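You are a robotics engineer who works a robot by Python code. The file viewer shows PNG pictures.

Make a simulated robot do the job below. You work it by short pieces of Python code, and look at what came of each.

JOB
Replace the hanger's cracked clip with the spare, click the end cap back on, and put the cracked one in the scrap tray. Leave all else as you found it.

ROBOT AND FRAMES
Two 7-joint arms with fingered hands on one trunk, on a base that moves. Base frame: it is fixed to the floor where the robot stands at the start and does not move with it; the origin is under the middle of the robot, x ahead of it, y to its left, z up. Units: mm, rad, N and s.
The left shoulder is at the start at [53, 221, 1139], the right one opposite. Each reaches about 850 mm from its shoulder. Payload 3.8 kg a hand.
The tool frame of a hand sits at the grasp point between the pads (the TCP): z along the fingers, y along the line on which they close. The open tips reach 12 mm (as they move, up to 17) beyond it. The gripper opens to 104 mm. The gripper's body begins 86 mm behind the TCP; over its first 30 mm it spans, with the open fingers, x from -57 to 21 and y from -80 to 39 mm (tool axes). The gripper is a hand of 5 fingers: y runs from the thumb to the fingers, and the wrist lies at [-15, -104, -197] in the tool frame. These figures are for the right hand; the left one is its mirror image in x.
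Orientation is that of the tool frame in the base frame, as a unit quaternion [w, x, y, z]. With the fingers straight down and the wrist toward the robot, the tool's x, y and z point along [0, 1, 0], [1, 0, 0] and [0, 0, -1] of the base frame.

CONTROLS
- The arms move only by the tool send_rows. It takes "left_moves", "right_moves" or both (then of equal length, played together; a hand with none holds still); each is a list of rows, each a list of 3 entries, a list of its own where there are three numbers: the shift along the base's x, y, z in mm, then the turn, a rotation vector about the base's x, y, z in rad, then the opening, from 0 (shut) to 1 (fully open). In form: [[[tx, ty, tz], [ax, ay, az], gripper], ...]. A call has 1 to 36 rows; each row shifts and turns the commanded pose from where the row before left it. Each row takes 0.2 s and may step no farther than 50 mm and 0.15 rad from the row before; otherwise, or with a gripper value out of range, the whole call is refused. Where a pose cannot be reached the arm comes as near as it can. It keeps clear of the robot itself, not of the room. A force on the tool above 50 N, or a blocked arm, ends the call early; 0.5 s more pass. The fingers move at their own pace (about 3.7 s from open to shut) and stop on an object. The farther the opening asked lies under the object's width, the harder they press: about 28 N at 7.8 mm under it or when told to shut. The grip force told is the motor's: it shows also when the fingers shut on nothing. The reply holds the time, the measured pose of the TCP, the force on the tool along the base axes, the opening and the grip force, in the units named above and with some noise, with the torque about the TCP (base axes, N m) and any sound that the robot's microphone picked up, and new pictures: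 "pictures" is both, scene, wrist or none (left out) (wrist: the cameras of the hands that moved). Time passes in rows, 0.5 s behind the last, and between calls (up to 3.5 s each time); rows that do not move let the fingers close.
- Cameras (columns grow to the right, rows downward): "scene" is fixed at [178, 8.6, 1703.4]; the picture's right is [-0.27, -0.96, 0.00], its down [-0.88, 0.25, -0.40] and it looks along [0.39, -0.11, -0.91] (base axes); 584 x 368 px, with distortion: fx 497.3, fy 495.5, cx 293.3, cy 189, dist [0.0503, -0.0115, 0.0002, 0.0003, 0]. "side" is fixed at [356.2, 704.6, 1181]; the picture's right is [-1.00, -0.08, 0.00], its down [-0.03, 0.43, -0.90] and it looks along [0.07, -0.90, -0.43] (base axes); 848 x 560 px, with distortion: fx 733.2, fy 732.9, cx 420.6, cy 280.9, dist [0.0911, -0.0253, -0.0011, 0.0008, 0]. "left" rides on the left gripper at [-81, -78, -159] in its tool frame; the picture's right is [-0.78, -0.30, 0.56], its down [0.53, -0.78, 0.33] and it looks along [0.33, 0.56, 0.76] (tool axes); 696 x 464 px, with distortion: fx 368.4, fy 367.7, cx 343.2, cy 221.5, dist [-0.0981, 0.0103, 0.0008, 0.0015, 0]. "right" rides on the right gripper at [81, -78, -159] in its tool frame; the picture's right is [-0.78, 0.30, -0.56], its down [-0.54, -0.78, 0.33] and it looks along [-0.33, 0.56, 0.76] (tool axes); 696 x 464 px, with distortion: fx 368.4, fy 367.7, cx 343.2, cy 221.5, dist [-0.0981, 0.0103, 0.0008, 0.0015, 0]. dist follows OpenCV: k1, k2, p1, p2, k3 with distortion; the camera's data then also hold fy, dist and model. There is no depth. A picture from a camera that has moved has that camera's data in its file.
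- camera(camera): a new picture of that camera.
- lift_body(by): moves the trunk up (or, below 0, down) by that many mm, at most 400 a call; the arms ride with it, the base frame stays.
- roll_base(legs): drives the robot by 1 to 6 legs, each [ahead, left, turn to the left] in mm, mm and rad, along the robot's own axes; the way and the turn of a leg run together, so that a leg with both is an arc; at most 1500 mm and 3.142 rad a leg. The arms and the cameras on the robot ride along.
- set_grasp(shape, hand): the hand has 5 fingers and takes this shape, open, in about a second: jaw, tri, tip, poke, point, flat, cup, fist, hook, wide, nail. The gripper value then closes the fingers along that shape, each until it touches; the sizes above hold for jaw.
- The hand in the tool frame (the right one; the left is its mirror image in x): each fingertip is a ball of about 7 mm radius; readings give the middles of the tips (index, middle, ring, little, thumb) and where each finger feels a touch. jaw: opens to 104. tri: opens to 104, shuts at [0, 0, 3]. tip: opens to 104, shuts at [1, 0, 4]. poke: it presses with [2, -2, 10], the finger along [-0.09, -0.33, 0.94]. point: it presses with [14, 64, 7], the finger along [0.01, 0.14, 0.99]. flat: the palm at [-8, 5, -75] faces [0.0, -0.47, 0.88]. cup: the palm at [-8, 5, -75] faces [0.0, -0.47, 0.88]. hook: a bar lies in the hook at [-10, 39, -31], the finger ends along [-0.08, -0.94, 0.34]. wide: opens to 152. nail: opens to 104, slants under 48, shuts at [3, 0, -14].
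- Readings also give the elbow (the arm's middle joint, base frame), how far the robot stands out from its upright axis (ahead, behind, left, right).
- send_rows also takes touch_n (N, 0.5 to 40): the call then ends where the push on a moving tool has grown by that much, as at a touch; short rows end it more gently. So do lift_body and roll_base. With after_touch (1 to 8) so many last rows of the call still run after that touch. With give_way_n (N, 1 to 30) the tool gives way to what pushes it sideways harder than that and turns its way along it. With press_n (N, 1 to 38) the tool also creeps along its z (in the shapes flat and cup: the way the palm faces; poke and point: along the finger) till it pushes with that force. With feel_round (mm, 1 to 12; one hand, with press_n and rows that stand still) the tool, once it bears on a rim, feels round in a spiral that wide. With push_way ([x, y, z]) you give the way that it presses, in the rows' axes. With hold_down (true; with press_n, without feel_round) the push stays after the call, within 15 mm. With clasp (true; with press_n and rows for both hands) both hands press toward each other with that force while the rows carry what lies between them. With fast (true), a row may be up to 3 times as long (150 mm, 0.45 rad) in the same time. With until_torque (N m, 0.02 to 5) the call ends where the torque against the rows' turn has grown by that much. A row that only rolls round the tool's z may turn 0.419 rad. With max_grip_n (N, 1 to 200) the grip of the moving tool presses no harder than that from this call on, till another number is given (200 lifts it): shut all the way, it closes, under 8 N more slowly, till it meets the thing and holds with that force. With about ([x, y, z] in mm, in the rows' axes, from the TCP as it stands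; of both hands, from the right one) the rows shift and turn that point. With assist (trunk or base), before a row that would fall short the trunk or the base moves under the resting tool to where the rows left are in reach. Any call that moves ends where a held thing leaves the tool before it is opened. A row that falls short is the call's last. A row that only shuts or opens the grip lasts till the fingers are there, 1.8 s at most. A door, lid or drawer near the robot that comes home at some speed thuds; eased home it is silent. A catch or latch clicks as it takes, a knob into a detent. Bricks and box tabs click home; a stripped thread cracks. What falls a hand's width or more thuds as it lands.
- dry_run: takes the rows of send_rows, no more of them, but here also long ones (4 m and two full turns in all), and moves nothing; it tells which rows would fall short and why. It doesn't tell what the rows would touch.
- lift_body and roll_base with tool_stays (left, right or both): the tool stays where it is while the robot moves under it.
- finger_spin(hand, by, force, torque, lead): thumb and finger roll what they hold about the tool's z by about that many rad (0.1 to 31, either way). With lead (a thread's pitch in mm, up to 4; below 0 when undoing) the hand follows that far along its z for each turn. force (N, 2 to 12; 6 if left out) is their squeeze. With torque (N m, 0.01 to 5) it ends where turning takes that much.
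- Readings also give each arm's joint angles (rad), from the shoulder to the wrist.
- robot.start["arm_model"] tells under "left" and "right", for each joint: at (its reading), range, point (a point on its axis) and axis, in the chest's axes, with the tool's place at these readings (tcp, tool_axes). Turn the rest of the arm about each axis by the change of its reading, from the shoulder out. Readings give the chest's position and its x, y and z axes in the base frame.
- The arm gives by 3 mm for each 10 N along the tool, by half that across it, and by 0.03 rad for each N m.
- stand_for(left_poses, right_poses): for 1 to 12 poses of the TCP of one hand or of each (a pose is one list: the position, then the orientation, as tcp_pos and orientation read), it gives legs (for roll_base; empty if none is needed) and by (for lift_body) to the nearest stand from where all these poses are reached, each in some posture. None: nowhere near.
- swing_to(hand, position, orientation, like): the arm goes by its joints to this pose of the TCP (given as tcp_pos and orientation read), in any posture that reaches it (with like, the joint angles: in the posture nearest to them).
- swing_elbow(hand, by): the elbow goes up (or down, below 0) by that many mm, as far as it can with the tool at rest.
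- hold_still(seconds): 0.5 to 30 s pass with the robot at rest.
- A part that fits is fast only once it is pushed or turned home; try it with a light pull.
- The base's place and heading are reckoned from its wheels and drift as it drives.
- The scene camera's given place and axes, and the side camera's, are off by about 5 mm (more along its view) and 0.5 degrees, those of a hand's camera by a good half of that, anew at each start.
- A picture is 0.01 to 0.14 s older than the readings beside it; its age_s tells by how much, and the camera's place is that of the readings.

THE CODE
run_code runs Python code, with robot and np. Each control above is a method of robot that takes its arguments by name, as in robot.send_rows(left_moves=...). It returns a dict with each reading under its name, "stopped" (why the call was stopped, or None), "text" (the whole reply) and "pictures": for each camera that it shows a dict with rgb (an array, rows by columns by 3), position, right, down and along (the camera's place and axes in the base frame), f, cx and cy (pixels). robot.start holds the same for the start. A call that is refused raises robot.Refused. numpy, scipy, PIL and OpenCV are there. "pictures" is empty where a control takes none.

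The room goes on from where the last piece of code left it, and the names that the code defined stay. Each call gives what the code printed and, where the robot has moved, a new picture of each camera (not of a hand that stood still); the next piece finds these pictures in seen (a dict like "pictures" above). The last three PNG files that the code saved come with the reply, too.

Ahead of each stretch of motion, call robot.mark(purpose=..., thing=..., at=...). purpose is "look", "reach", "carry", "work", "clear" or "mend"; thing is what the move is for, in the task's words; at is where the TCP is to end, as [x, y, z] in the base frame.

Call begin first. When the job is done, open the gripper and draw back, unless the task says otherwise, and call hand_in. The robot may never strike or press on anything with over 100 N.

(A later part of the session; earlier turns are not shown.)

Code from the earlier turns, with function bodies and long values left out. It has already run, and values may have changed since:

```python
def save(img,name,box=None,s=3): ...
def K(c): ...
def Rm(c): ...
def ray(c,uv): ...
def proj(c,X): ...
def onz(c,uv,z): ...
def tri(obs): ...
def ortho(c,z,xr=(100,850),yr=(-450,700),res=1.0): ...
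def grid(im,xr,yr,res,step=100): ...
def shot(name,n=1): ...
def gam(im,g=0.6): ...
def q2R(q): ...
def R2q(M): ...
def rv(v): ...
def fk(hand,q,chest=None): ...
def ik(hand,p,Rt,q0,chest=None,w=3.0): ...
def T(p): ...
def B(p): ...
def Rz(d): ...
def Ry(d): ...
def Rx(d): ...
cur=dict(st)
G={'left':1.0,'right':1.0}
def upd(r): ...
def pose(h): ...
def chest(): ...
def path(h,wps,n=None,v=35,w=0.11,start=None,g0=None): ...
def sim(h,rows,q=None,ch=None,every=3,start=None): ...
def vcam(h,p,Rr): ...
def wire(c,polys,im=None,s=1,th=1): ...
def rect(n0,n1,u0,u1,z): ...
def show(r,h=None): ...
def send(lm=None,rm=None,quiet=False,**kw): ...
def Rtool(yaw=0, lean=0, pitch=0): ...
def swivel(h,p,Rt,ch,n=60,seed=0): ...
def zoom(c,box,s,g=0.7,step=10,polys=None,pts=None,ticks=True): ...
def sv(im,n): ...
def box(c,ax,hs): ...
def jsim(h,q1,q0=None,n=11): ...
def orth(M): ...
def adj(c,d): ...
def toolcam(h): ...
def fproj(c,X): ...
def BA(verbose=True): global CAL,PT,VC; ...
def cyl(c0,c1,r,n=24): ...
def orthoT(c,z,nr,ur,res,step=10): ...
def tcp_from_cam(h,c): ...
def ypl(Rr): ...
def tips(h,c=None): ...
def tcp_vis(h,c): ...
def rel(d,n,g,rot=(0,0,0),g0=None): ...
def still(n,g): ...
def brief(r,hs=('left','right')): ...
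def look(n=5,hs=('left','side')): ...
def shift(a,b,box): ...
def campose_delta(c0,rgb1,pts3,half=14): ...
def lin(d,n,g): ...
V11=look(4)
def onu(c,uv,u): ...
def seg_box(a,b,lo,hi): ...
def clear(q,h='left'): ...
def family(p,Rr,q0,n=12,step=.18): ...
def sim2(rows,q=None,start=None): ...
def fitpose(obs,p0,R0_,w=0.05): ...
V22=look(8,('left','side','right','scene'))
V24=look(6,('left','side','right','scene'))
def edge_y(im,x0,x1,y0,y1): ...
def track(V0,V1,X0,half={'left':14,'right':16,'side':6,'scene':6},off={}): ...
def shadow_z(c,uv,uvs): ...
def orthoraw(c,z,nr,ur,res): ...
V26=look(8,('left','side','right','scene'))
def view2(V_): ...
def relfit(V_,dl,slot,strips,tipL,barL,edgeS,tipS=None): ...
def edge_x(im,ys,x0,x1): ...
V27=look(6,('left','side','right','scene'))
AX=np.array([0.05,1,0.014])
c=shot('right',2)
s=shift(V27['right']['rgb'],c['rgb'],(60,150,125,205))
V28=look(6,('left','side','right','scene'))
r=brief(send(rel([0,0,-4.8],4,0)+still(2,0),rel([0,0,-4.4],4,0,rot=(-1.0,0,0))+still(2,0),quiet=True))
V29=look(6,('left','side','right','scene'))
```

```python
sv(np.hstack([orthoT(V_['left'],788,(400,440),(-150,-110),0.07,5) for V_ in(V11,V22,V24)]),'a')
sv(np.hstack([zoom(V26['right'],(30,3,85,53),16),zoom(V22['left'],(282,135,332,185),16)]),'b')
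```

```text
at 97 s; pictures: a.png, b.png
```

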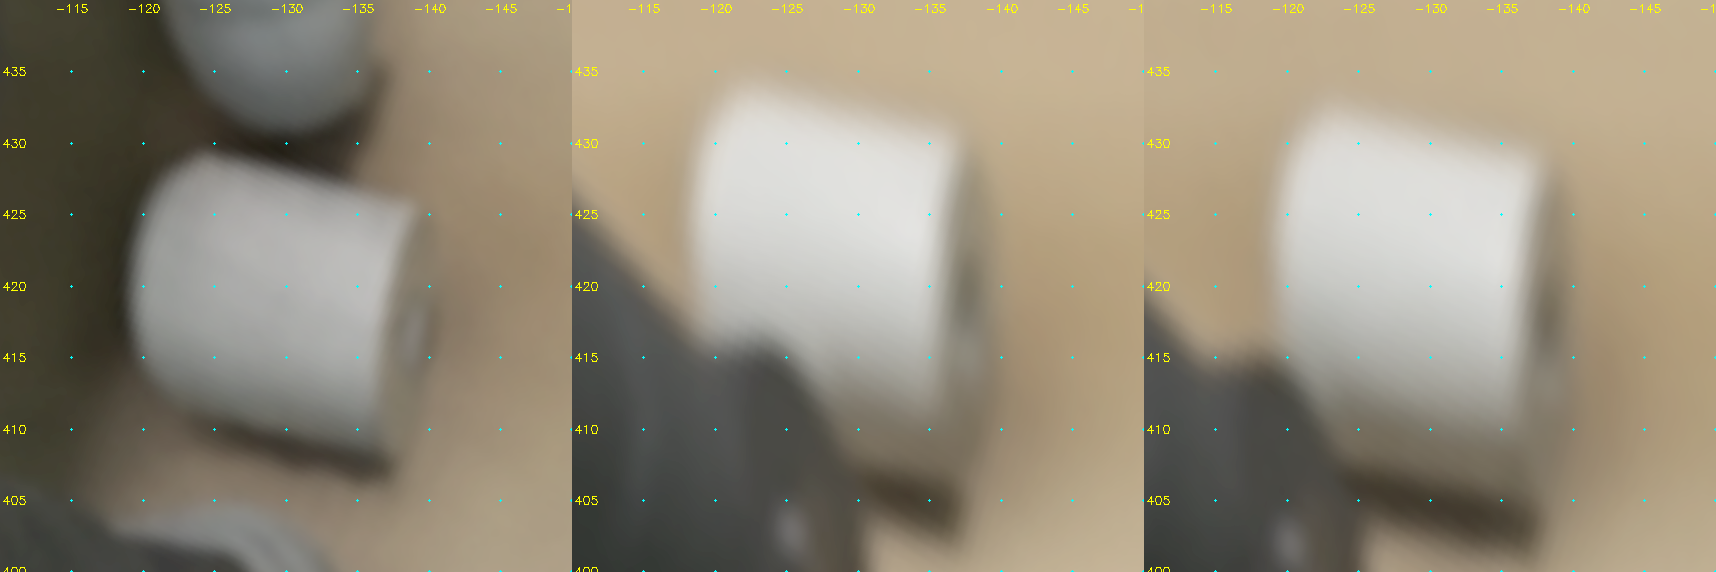

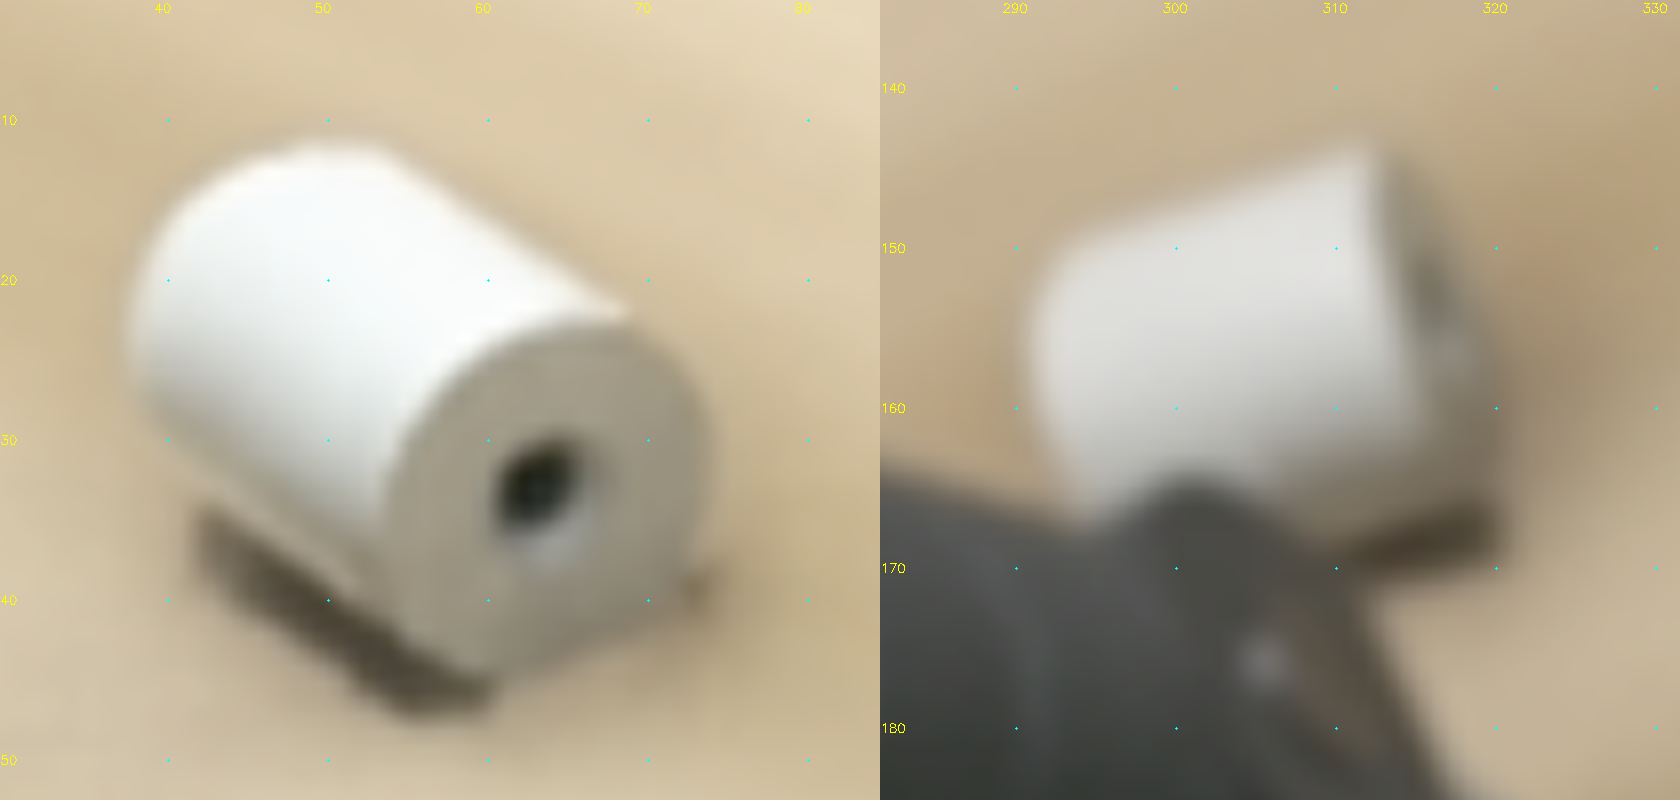

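```python
robot.mark(purpose='clear',thing='the spare clip on the bar',at=B([314,-193,828]).tolist())
lm=still(1,.62)+still(1,.7)+lin([0,0,1],2,.8)+rel([0,0,31],3,.84)
rm=rel([0,0,-1.7],4,0,rot=(-0.8,0,0))+still(3,0)
r=brief(send(lm,rm,quiet=True))
r=upd(robot.set_grasp(shape='tip',hand='left'));G['left']=1.0
RCp=Rtool(-13.5,2,4);pCp=B([419,-129.3,815])
robot.mark(purpose='reach',thing='the end cap',at=B([419,-129.3,792]).tolist())
lm=path('left',[(B([385,-148,832]),Rtool(-10,5,4),0.42),(pCp,RCp,0.28)],n=14,g0=0.85)
r=brief(send(lm=lm,quiet=True));print(cur['left_fingertips']);print(T(tips('left')));print(T(tips('right')))
V30=look(6,('left','side','right','scene'))
sv(np.hstack([zoom(V30['left'],(300,225,420,365),6,pts=tips('left')),zoom(V30['side'],(430,280,514,350),12)]),'a')
sv(orthoT(V30['left'],787,(395,445),(-155,-105),0.07,5),'b');print(T(tcp_vis('left',V30['left'])[0]))
```

```text
stopped: None t 98.5
left T [ 313.86 -192.79  827.2 ] ypl [-2.13 14.5   2.92] F [-0.57  0.92 -0.3 ] M [ 0.   -0.01  0.03] open 88.9 grip 0.1 elb [173. 201. 980.]
right T [ 321.62 -359.7   793.8 ] ypl [ -1.28 -13.24   2.17] F [0.73 0.87 2.8 ] M [-0.03 -0.04 -0.04] open 17.6 grip 27.9 elb [-115. -362. 1018.]
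   right_touch : [[6.0, 14.3, 4.2], [-12.0, 10.3, 4.1], [-27.9, 10.4, 2.7], None, [-0.5, -14.5, 2.5]]
stopped: None t 102.8
left T [ 418.94 -130.39  816.  ] ypl [-13.07   2.17   3.69] F [ 0.11  0.72 -0.1 ] M [-0.03  0.01  0.  ] open 28.1 grip 0.1 elb [ 236.  238. 1004.]
right T [ 321.48 -359.53  793.8 ] ypl [ -1.29 -13.33   2.11] F [0.04 0.09 3.2 ] M [ 0.05 -0.01 -0.05] open 17.2 grip 27.9 elb [-114. -361. 1016.]
   right_touch : [[6.6, 13.8, 5.6], [-11.6, 10.2, 4.3], [-28.5, 10.0, 2.2], None, [-0.9, -14.2, 3.4]]
[[-0.2, 20.0, 4.0], [9.2, -3.2, -47.3], [24.8, -7.0, -55.6], [35.7, -8.4, -61.6], [-0.3, -23.0, 3.7]]
[[ 438.57 -135.26  813.3 ]
 [ 415.35 -118.29  862.61]
 [ 414.73 -101.83  870.06]
 [ 415.51  -90.6   875.54]
 [ 396.71 -125.74  810.84]]
[[ 339.64 -354.25  791.51]
 [ 337.37 -370.59  787.76]
 [ 334.92 -387.71  788.24]
 [ 333.18 -404.14  797.45]
 [ 302.41 -358.24  790.61]]
[ 418.68 -129.26  815.29]
at 103 s; pictures: scene, left, side, a.png, b.png
```

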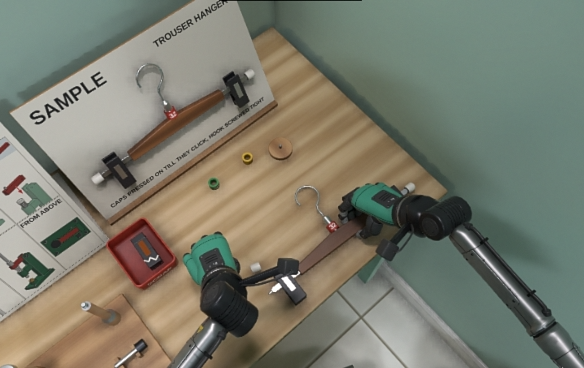

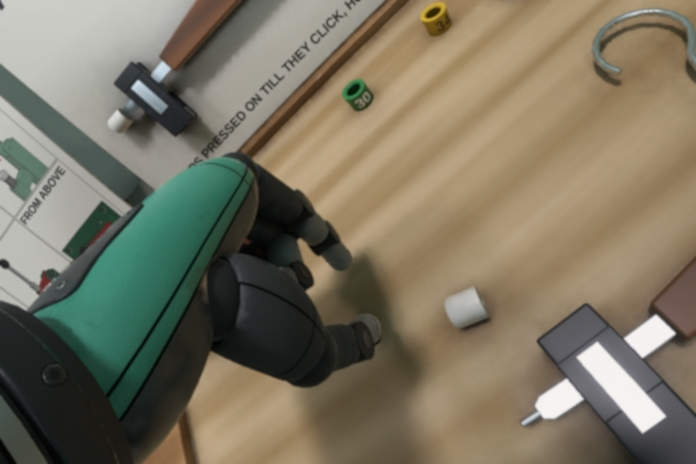

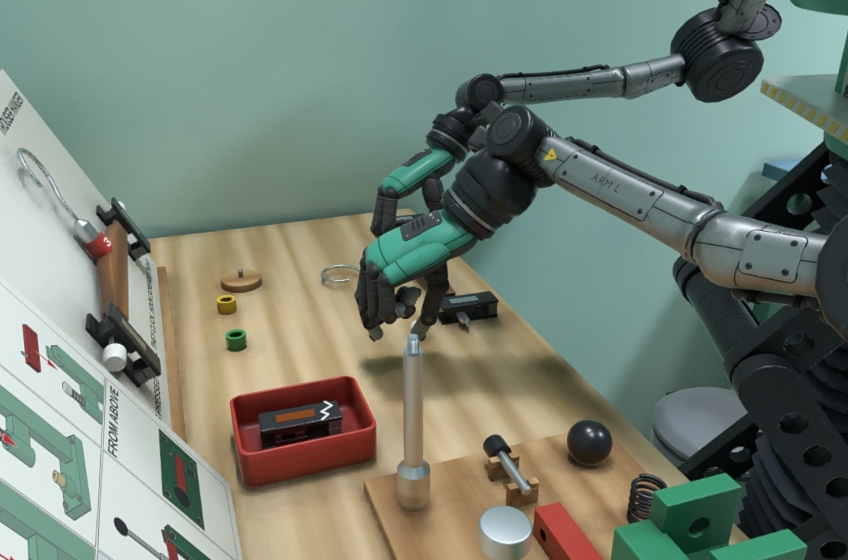

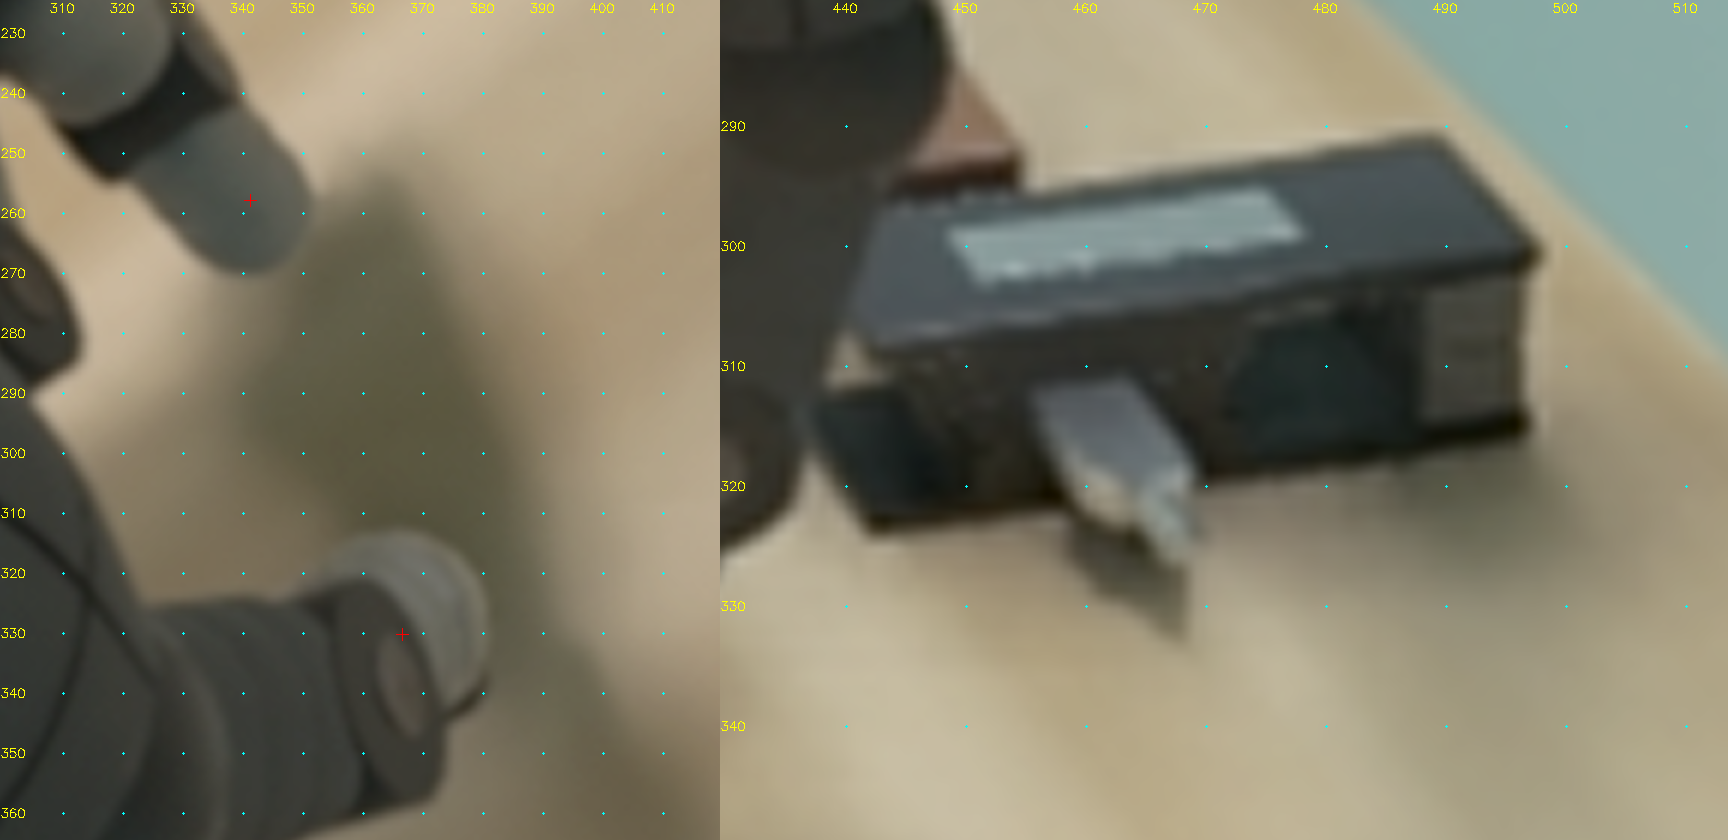

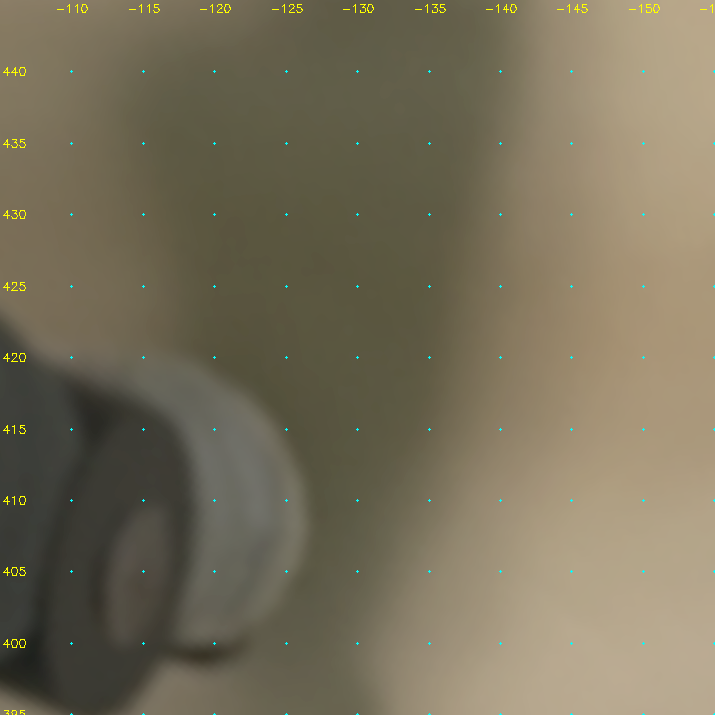

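```python
V31=look(8,('left','side','right','scene'))
print(shift(V30['left']['rgb'],V31['left']['rgb'],(440,283,492,332)))
sv(np.hstack([orthoT(V31[k],787,(355,405),(-195,-145),0.08,5) for k in('left','right','scene')]),'a')
sv(V31['right']['rgb'],'b')
uv=proj(V31['right'],onz(V31['left'],(466,308),787))[0].astype(int);print(uv)
sv(np.hstack([zoom(V31['right'],(uv[0]-30,uv[1]-30,uv[0]+30,uv[1]+30),14),zoom(V31['left'],(436,278,496,338),14)]),'c')
```

```text
[-0. -0.  1.]
[66 72]
at 103 s; pictures: a.png, b.png, c.png
```

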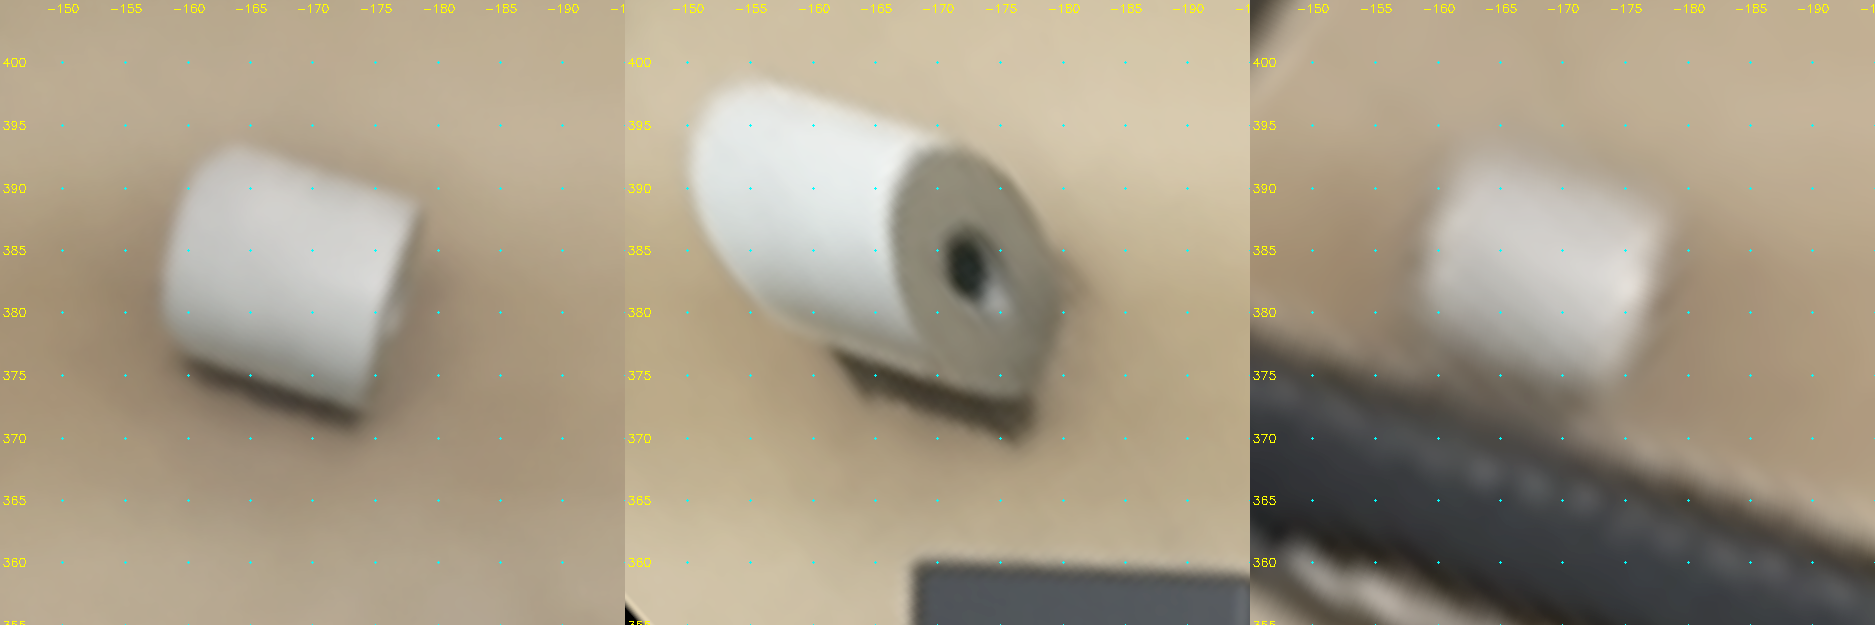

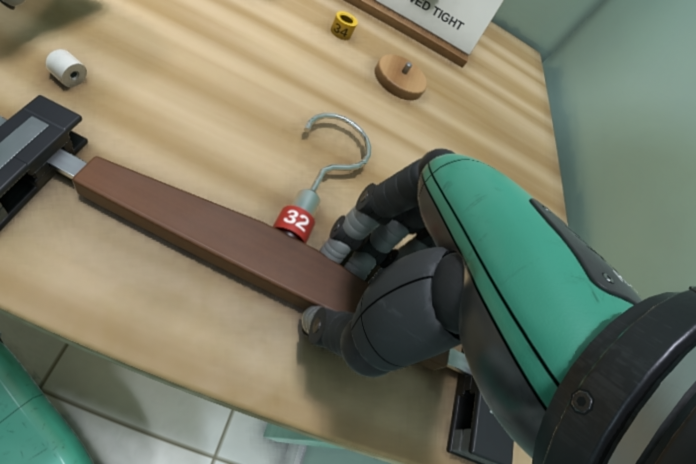

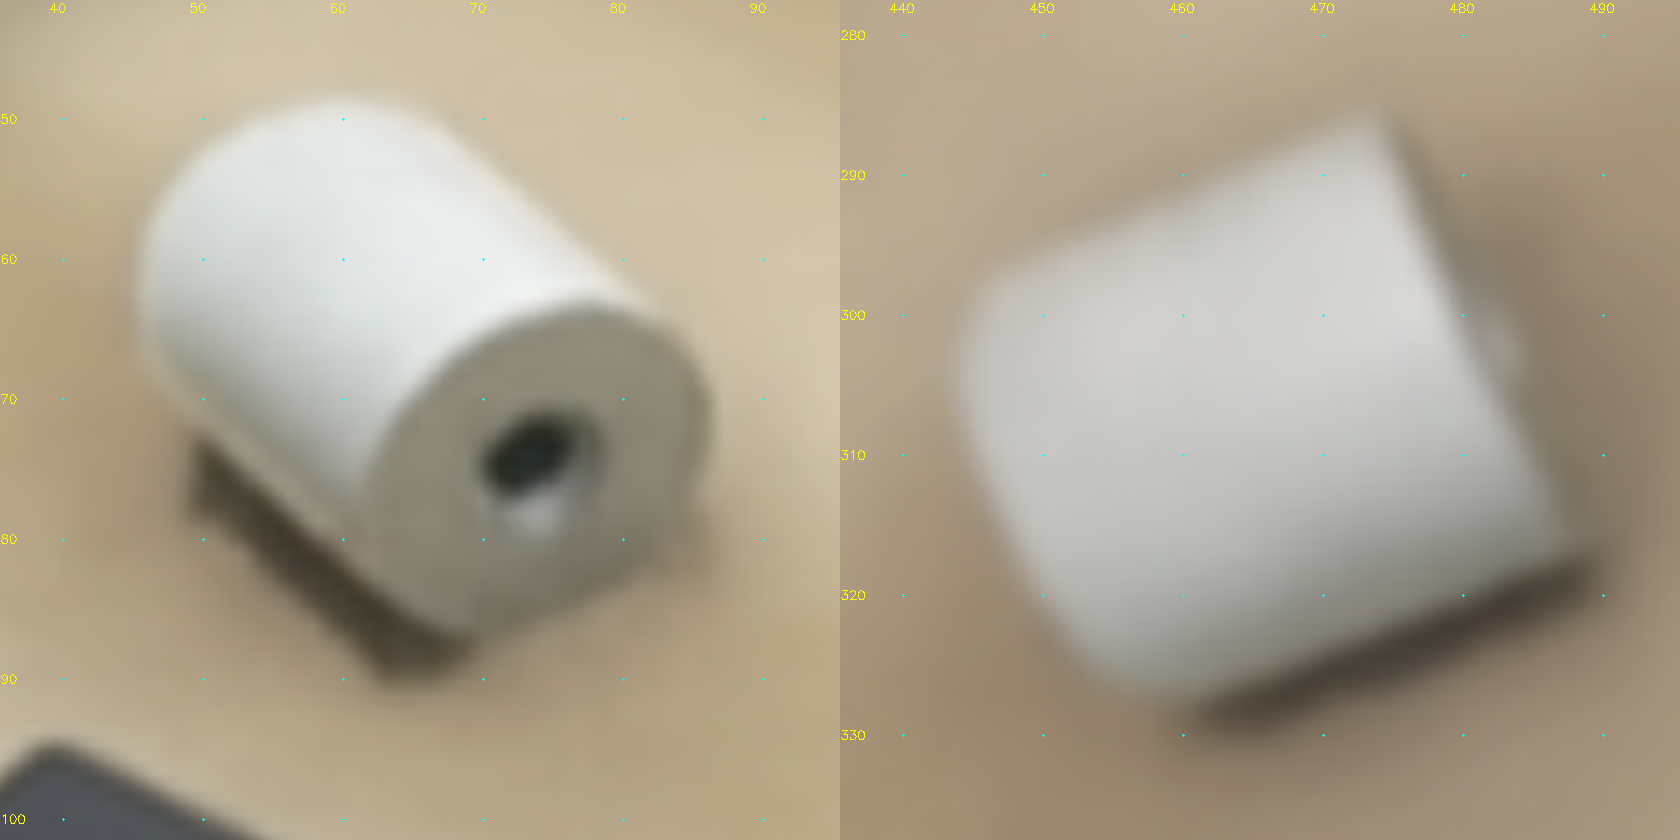

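```python
robot.mark(purpose='reach',thing='the end cap',at=B([383.3,-167.8,792.3]).tolist())
p0,R0_=pose('left');Rn=rv(B(np.radians([0,0,-4.2])))@rv(R0_[:,0]*np.radians(1.0))@R0_;print(ypl(Rn))
lm=path('left',[(p0+B([-33,-35.5,-2]),Rn,0.27),(p0+B([-35.5,-38.2,-9]),Rn,0.27)],v=14)
r=brief(send(lm=lm,quiet=True));print(T(tips('left')))
V32=look(6,('left','side','right'))
sv(np.hstack([zoom(V32['left'],(300,225,420,365),6,pts=tips('left')),zoom(V32['right'],(10,0,130,120),7,pts=tips('left'))]),'a')
sv(orthoT(V32['left'],787,(355,405),(-195,-145),0.08,5),'b');print(T(tcp_vis('left',V32['left'])[0]))
```

```text
[-17.27   2.17   2.69]
stopped: None t 104.7
left T [ 383.29 -166.5   805.8 ] ypl [-17.69   1.97   2.96] F [-0.22 -0.23  0.  ] M [-0.03 -0.01 -0.02] open 27.7 grip 0.1 elb [223. 213. 995.]
right T [ 321.48 -359.53  793.8 ] ypl [ -1.29 -13.33   2.11] F [0.36 0.06 2.9 ] M [ 0.   -0.04 -0.04] open 17.2 grip 27.6 elb [-114. -361. 1016.]
   right_touch : [[6.8, 14.4, 3.5], [-11.8, 11.1, 4.1], [-28.3, 10.0, 1.7], None, [-1.4, -13.5, 3.3]]
[[ 402.43 -172.92  802.85]
 [ 380.49 -154.17  852.08]
 [ 382.   -138.08  860.08]
 [ 383.75 -126.99  865.62]
 [ 361.45 -160.02  800.93]]
[ 383.13 -166.79  805.7 ]
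at 105 s; pictures: scene, left, side, a.png, b.png
```

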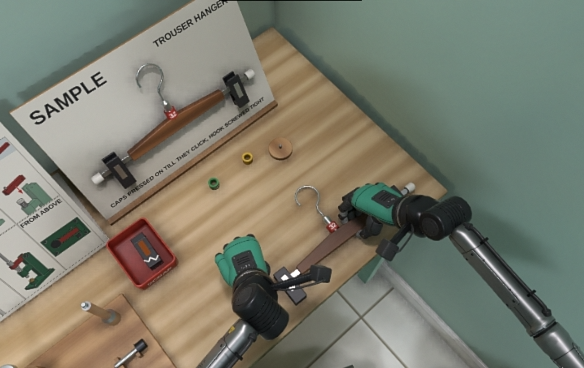

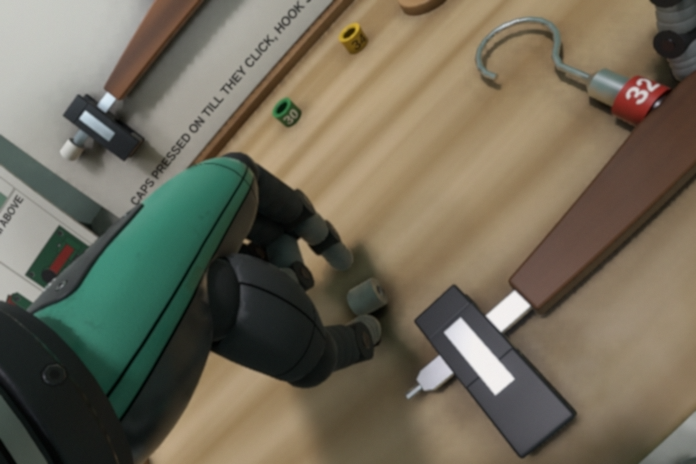

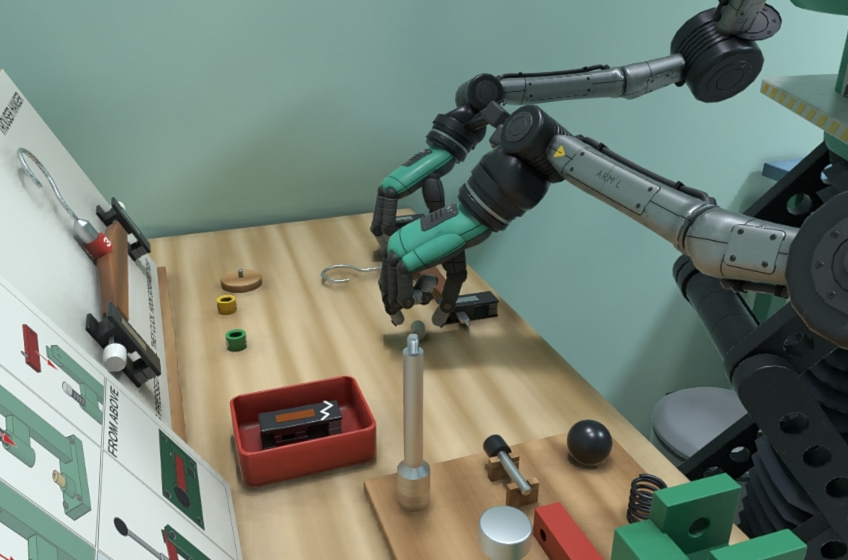

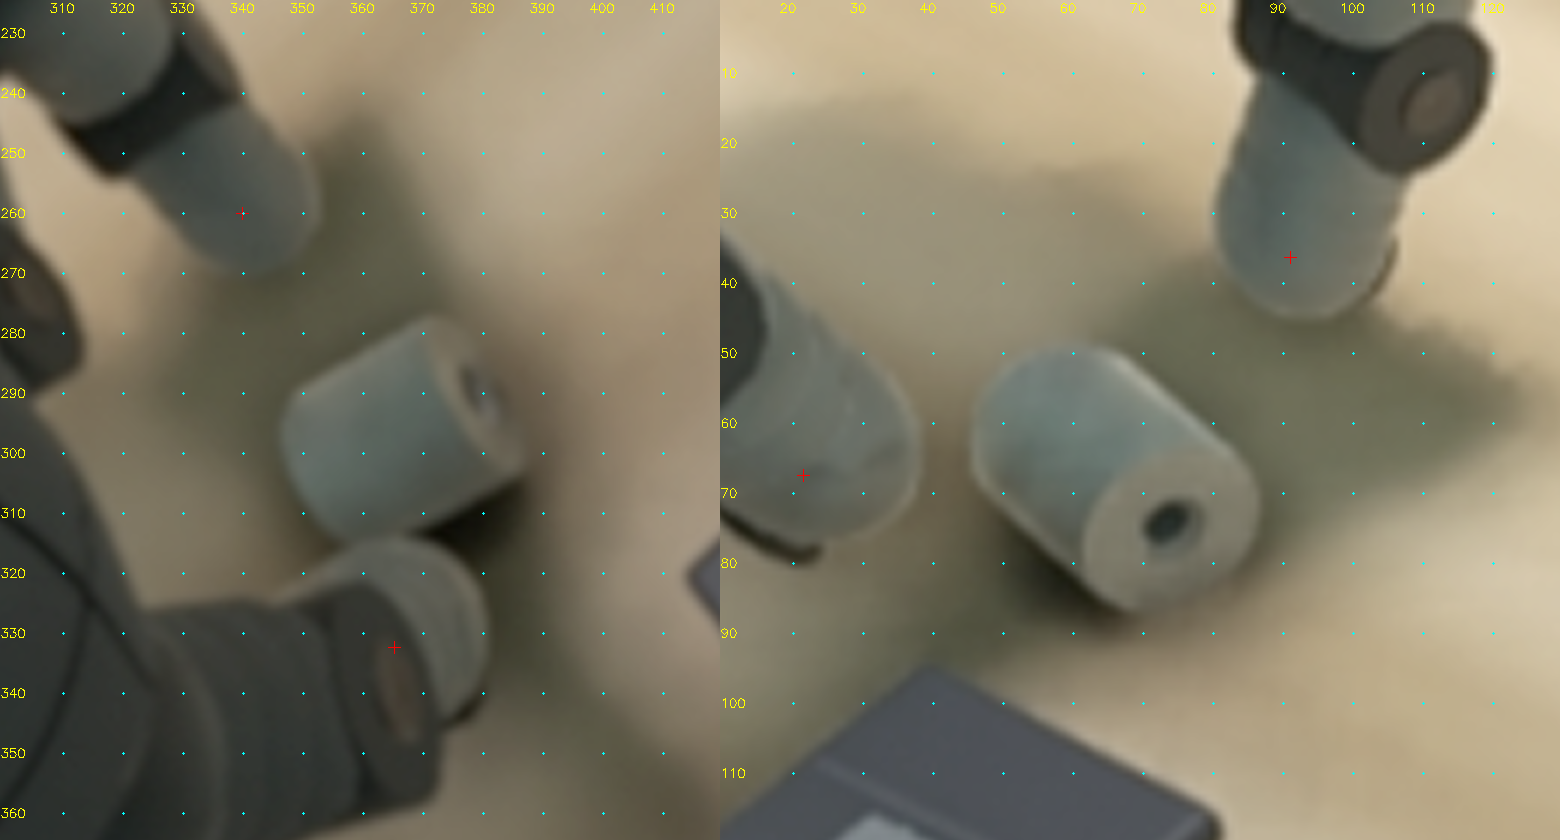

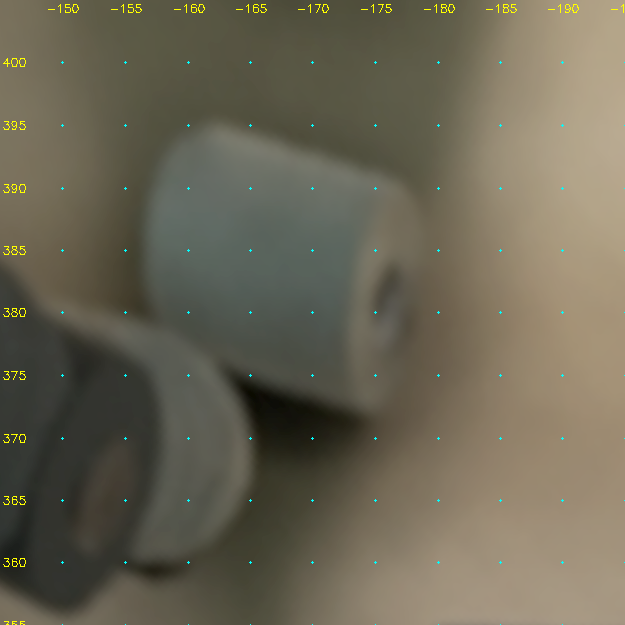

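```python
r=brief(send(lm=lin([0.5,-1,-9.5],3,0.27)+lin([0,0,-3.3],3,0.23),touch_n=2,quiet=True),('left',));print(T(tips('left')))
c=shot('right',2);s=shift(V32['right']['rgb'],c['rgb'],(64,65,86,86));print(s)
if np.hypot(*s[:2])<1.5 and s[2]>.7:
    r=brief(send(lm=still(4,0.0),max_grip_n=13,quiet=True),('left',));print(cur['left_fingertips']);print(T(tips('left')))
V33=look(6,('left','side','right'))
sv(np.hstack([zoom(V33['left'],(300,225,420,365),6,pts=tips('left')),zoom(V33['right'],(10,0,130,120),7,pts=tips('left'))]),'a')
```

```text
stopped: None t 106.4
left T [ 383.66 -168.1   792.6 ] ypl [-17.69   1.97   2.96] F [-0.59  0.16  0.  ] M [-0.03 -0.01  0.02] open 25.4 grip 0.0 elb [223. 210. 992.]
   right_touch : [[5.9, 14.5, 3.3], [-11.6, 11.3, 2.2], [-29.4, 10.0, 3.0], None, [-1.1, -15.0, 2.9]]
[[ 401.56 -174.13  789.58]
 [ 380.85 -155.77  838.88]
 [ 382.37 -139.68  846.88]
 [ 384.47 -127.44  852.58]
 [ 364.43 -161.91  788.15]]
[ 1.81 -0.51  0.92]
at 106 s; pictures: scene, left, side, a.png
```

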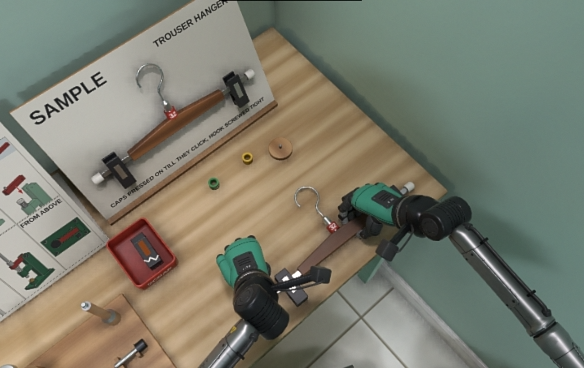

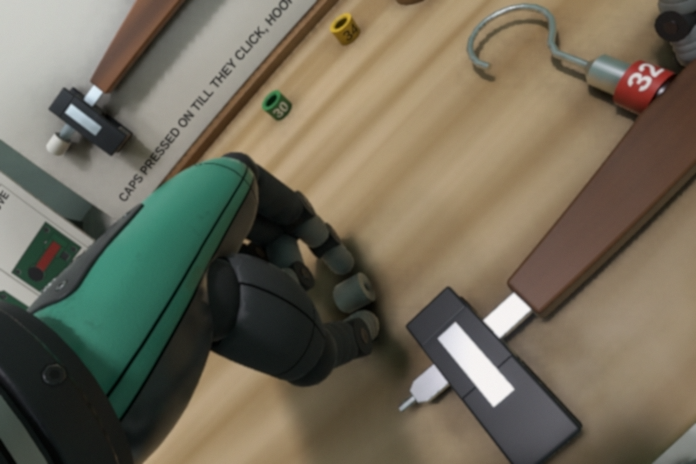

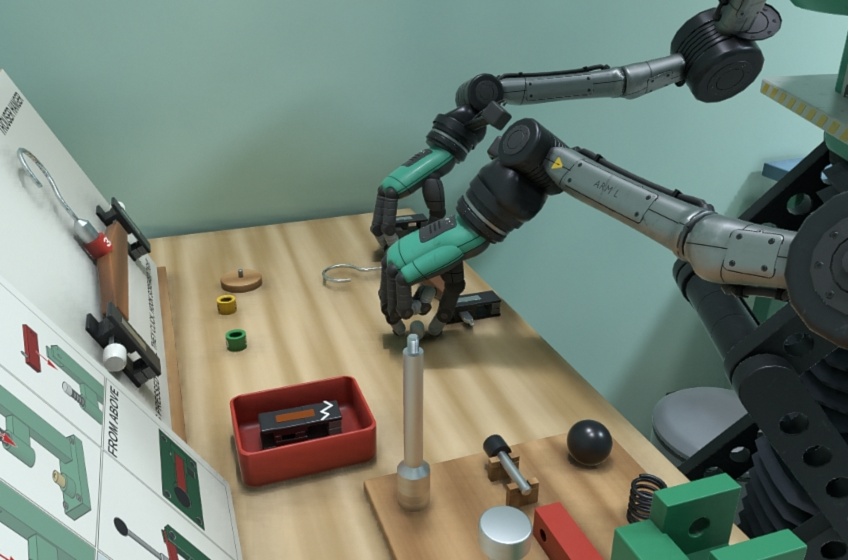

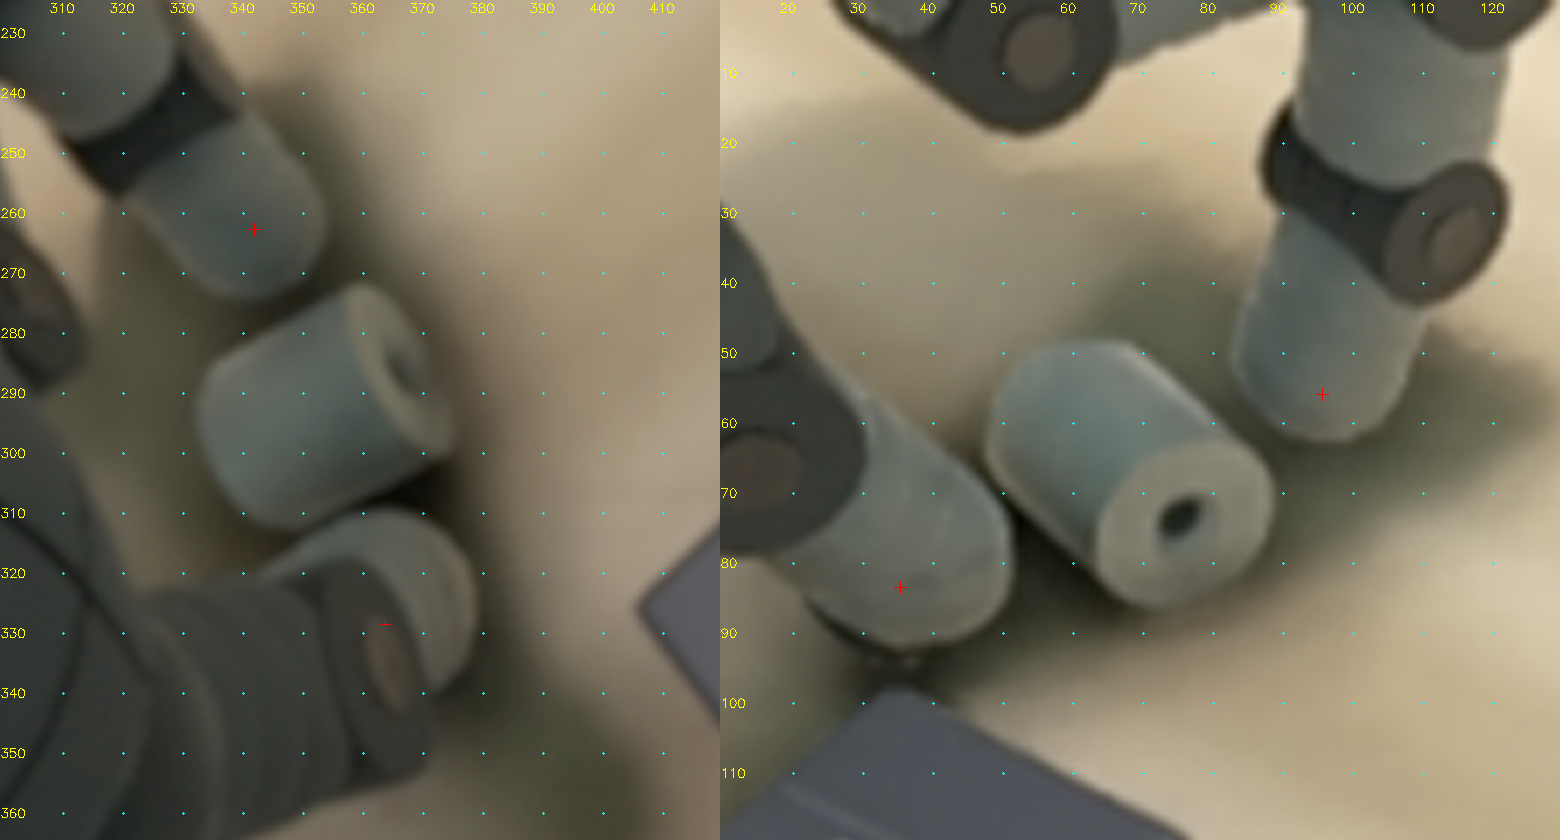

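```python
V34=look(4,('left','side','right'))
robot.mark(purpose='reach',thing='end cap',at=[float(x) for x in pose('left')[0]])
r=brief(send(lm=still(4,0.0),max_grip_n=13,quiet=True))
V35=look(5,('left','side','right'))
sv(np.vstack([np.hstack([zoom(V34['left'],(280,180,440,320),6),zoom(V35['left'],(280,180,440,320),6)])]),'a')
print(tips('left'))
```

```text
stopped: None t 108.5
left T [ 383.66 -168.1   792.7 ] ypl [-17.69   1.97   2.96] F [-0.11  0.49  0.4 ] M [-0.01 -0.03 -0.04] open 12.2 grip 12.4 elb [221. 215. 993.]
right T [ 321.38 -359.26  793.9 ] ypl [ -1.28 -13.24   2.17] F [-0.71  1.1   3.4 ] M [-0.06 -0.03 -0.04] open 17.4 grip 28.2 elb [-114. -361. 1016.]
   left_mean force : [-0.18, -0.02, 0.02]
   left_touch : [[-1.2, 6.9, 3.8], None, None, None, [0.4, -8.2, 2.7]]
   right_mean force : [-0.02, 0.38, 2.99]
   right_touch : [[5.9, 13.7, 3.0], [-11.1, 11.1, 3.0], [-28.5, 10.1, 3.4], None, [-0.1, -15.4, 3.3]]
[[429.46   6.26 788.92]
 [411.13  17.09 849.32]
 [406.8   32.91 855.85]
 [402.82  44.61 861.52]
 [405.89   6.13 790.32]]
at 108 s; pictures: scene, left, side, a.png
```

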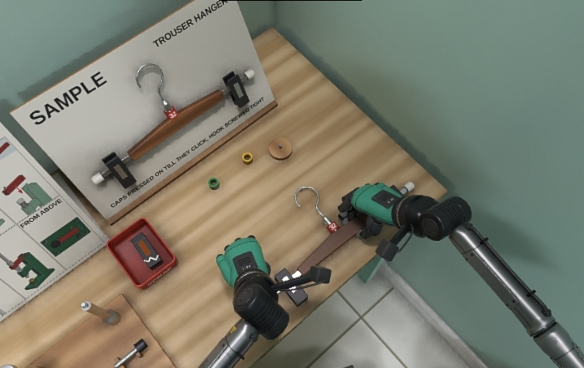

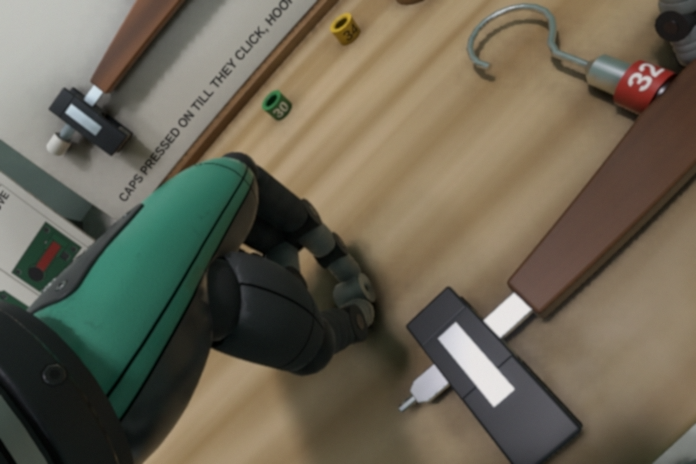

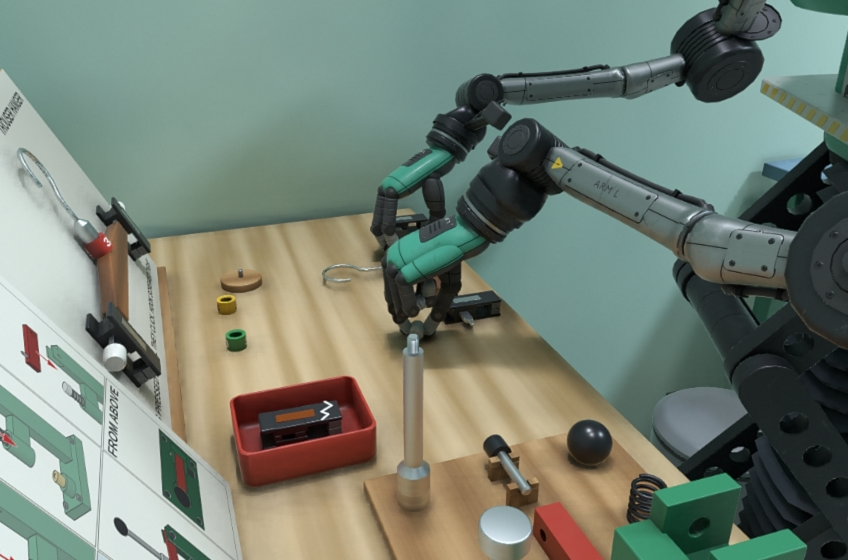

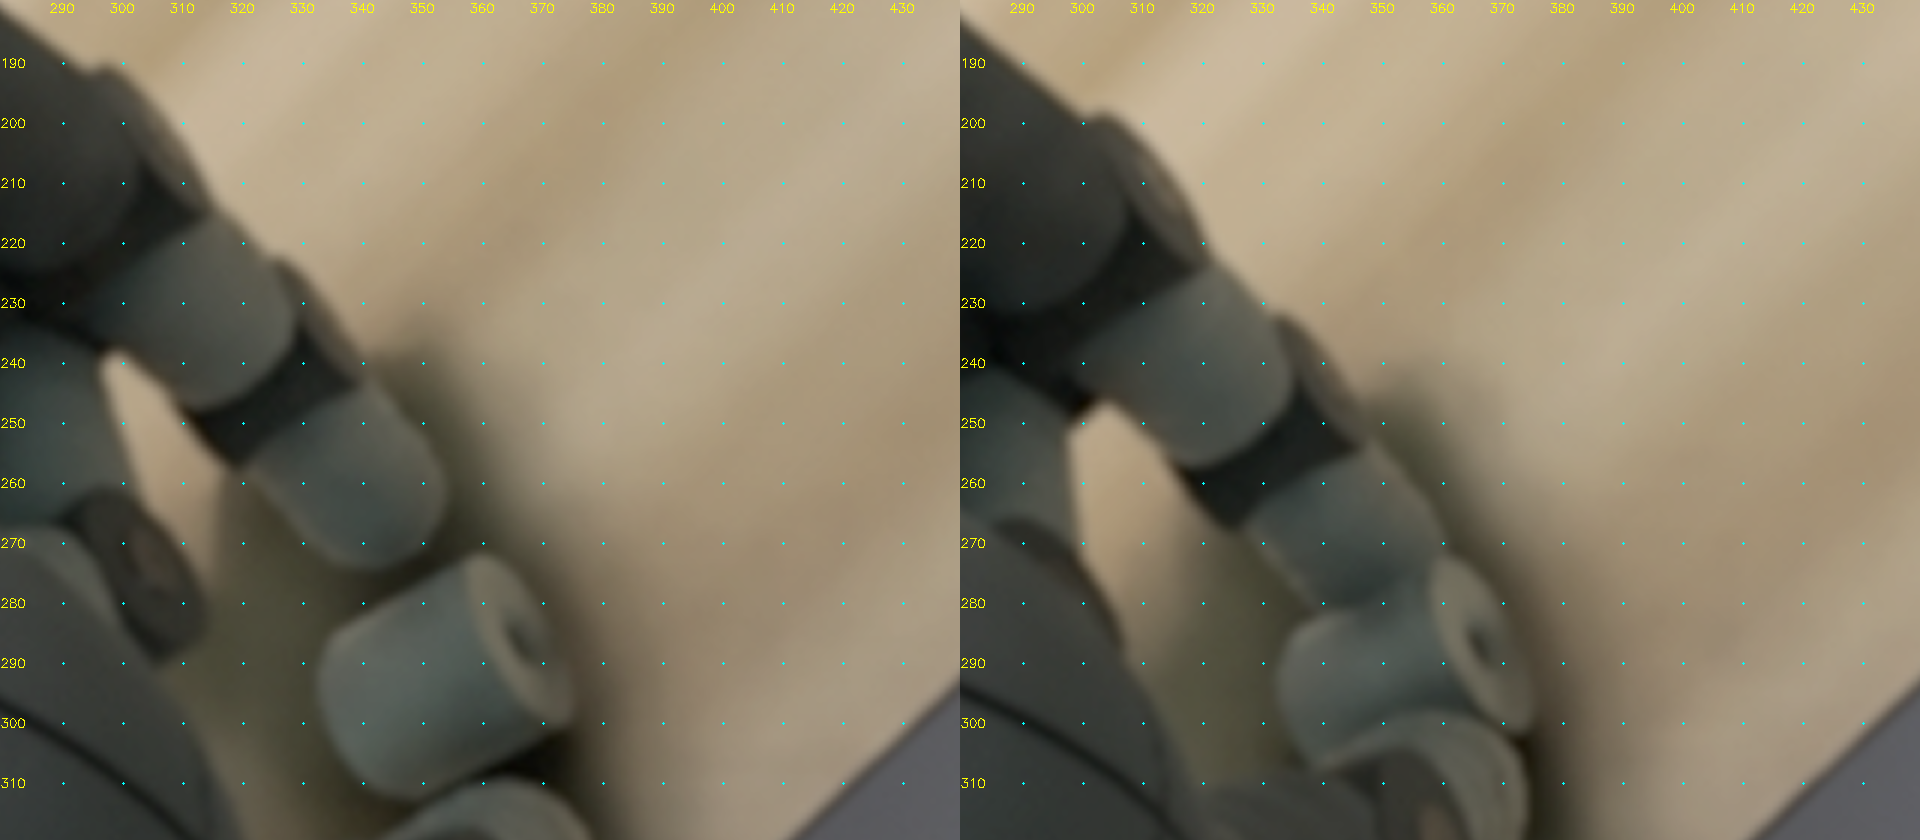

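```python
pl,Rl=pose('left')
print(proj(V35['right'],B([383,-176,787])), proj(V35['side'],B([383,-176,787])), proj(V35['side'],B([328,-153,790])))
uv=proj(V35['right'],B([383,-176,787]))[0].astype(int)
sv(np.hstack([zoom(V34['right'],(max(uv[0]-30,0),uv[1]-30,max(uv[0]-30,0)+60,uv[1]+30),14,g=0.55),zoom(V35['right'],(max(uv[0]-30,0),uv[1]-30,max(uv[0]-30,0)+60,uv[1]+30),14,g=0.55)]),'a')
sv(np.hstack([zoom(V35['left'],(325,260,385,320),14,g=0.55),zoom(V35['left'],(390,360,460,420),14)]),'b')
sv(zoom(V35['side'],(390,280,510,350),14),'c')
```

```text
[[79.04 76.94]] [[415.28 325.95]] [[469.86 324.83]]
at 108 s; pictures: a.png, b.png, c.png
```

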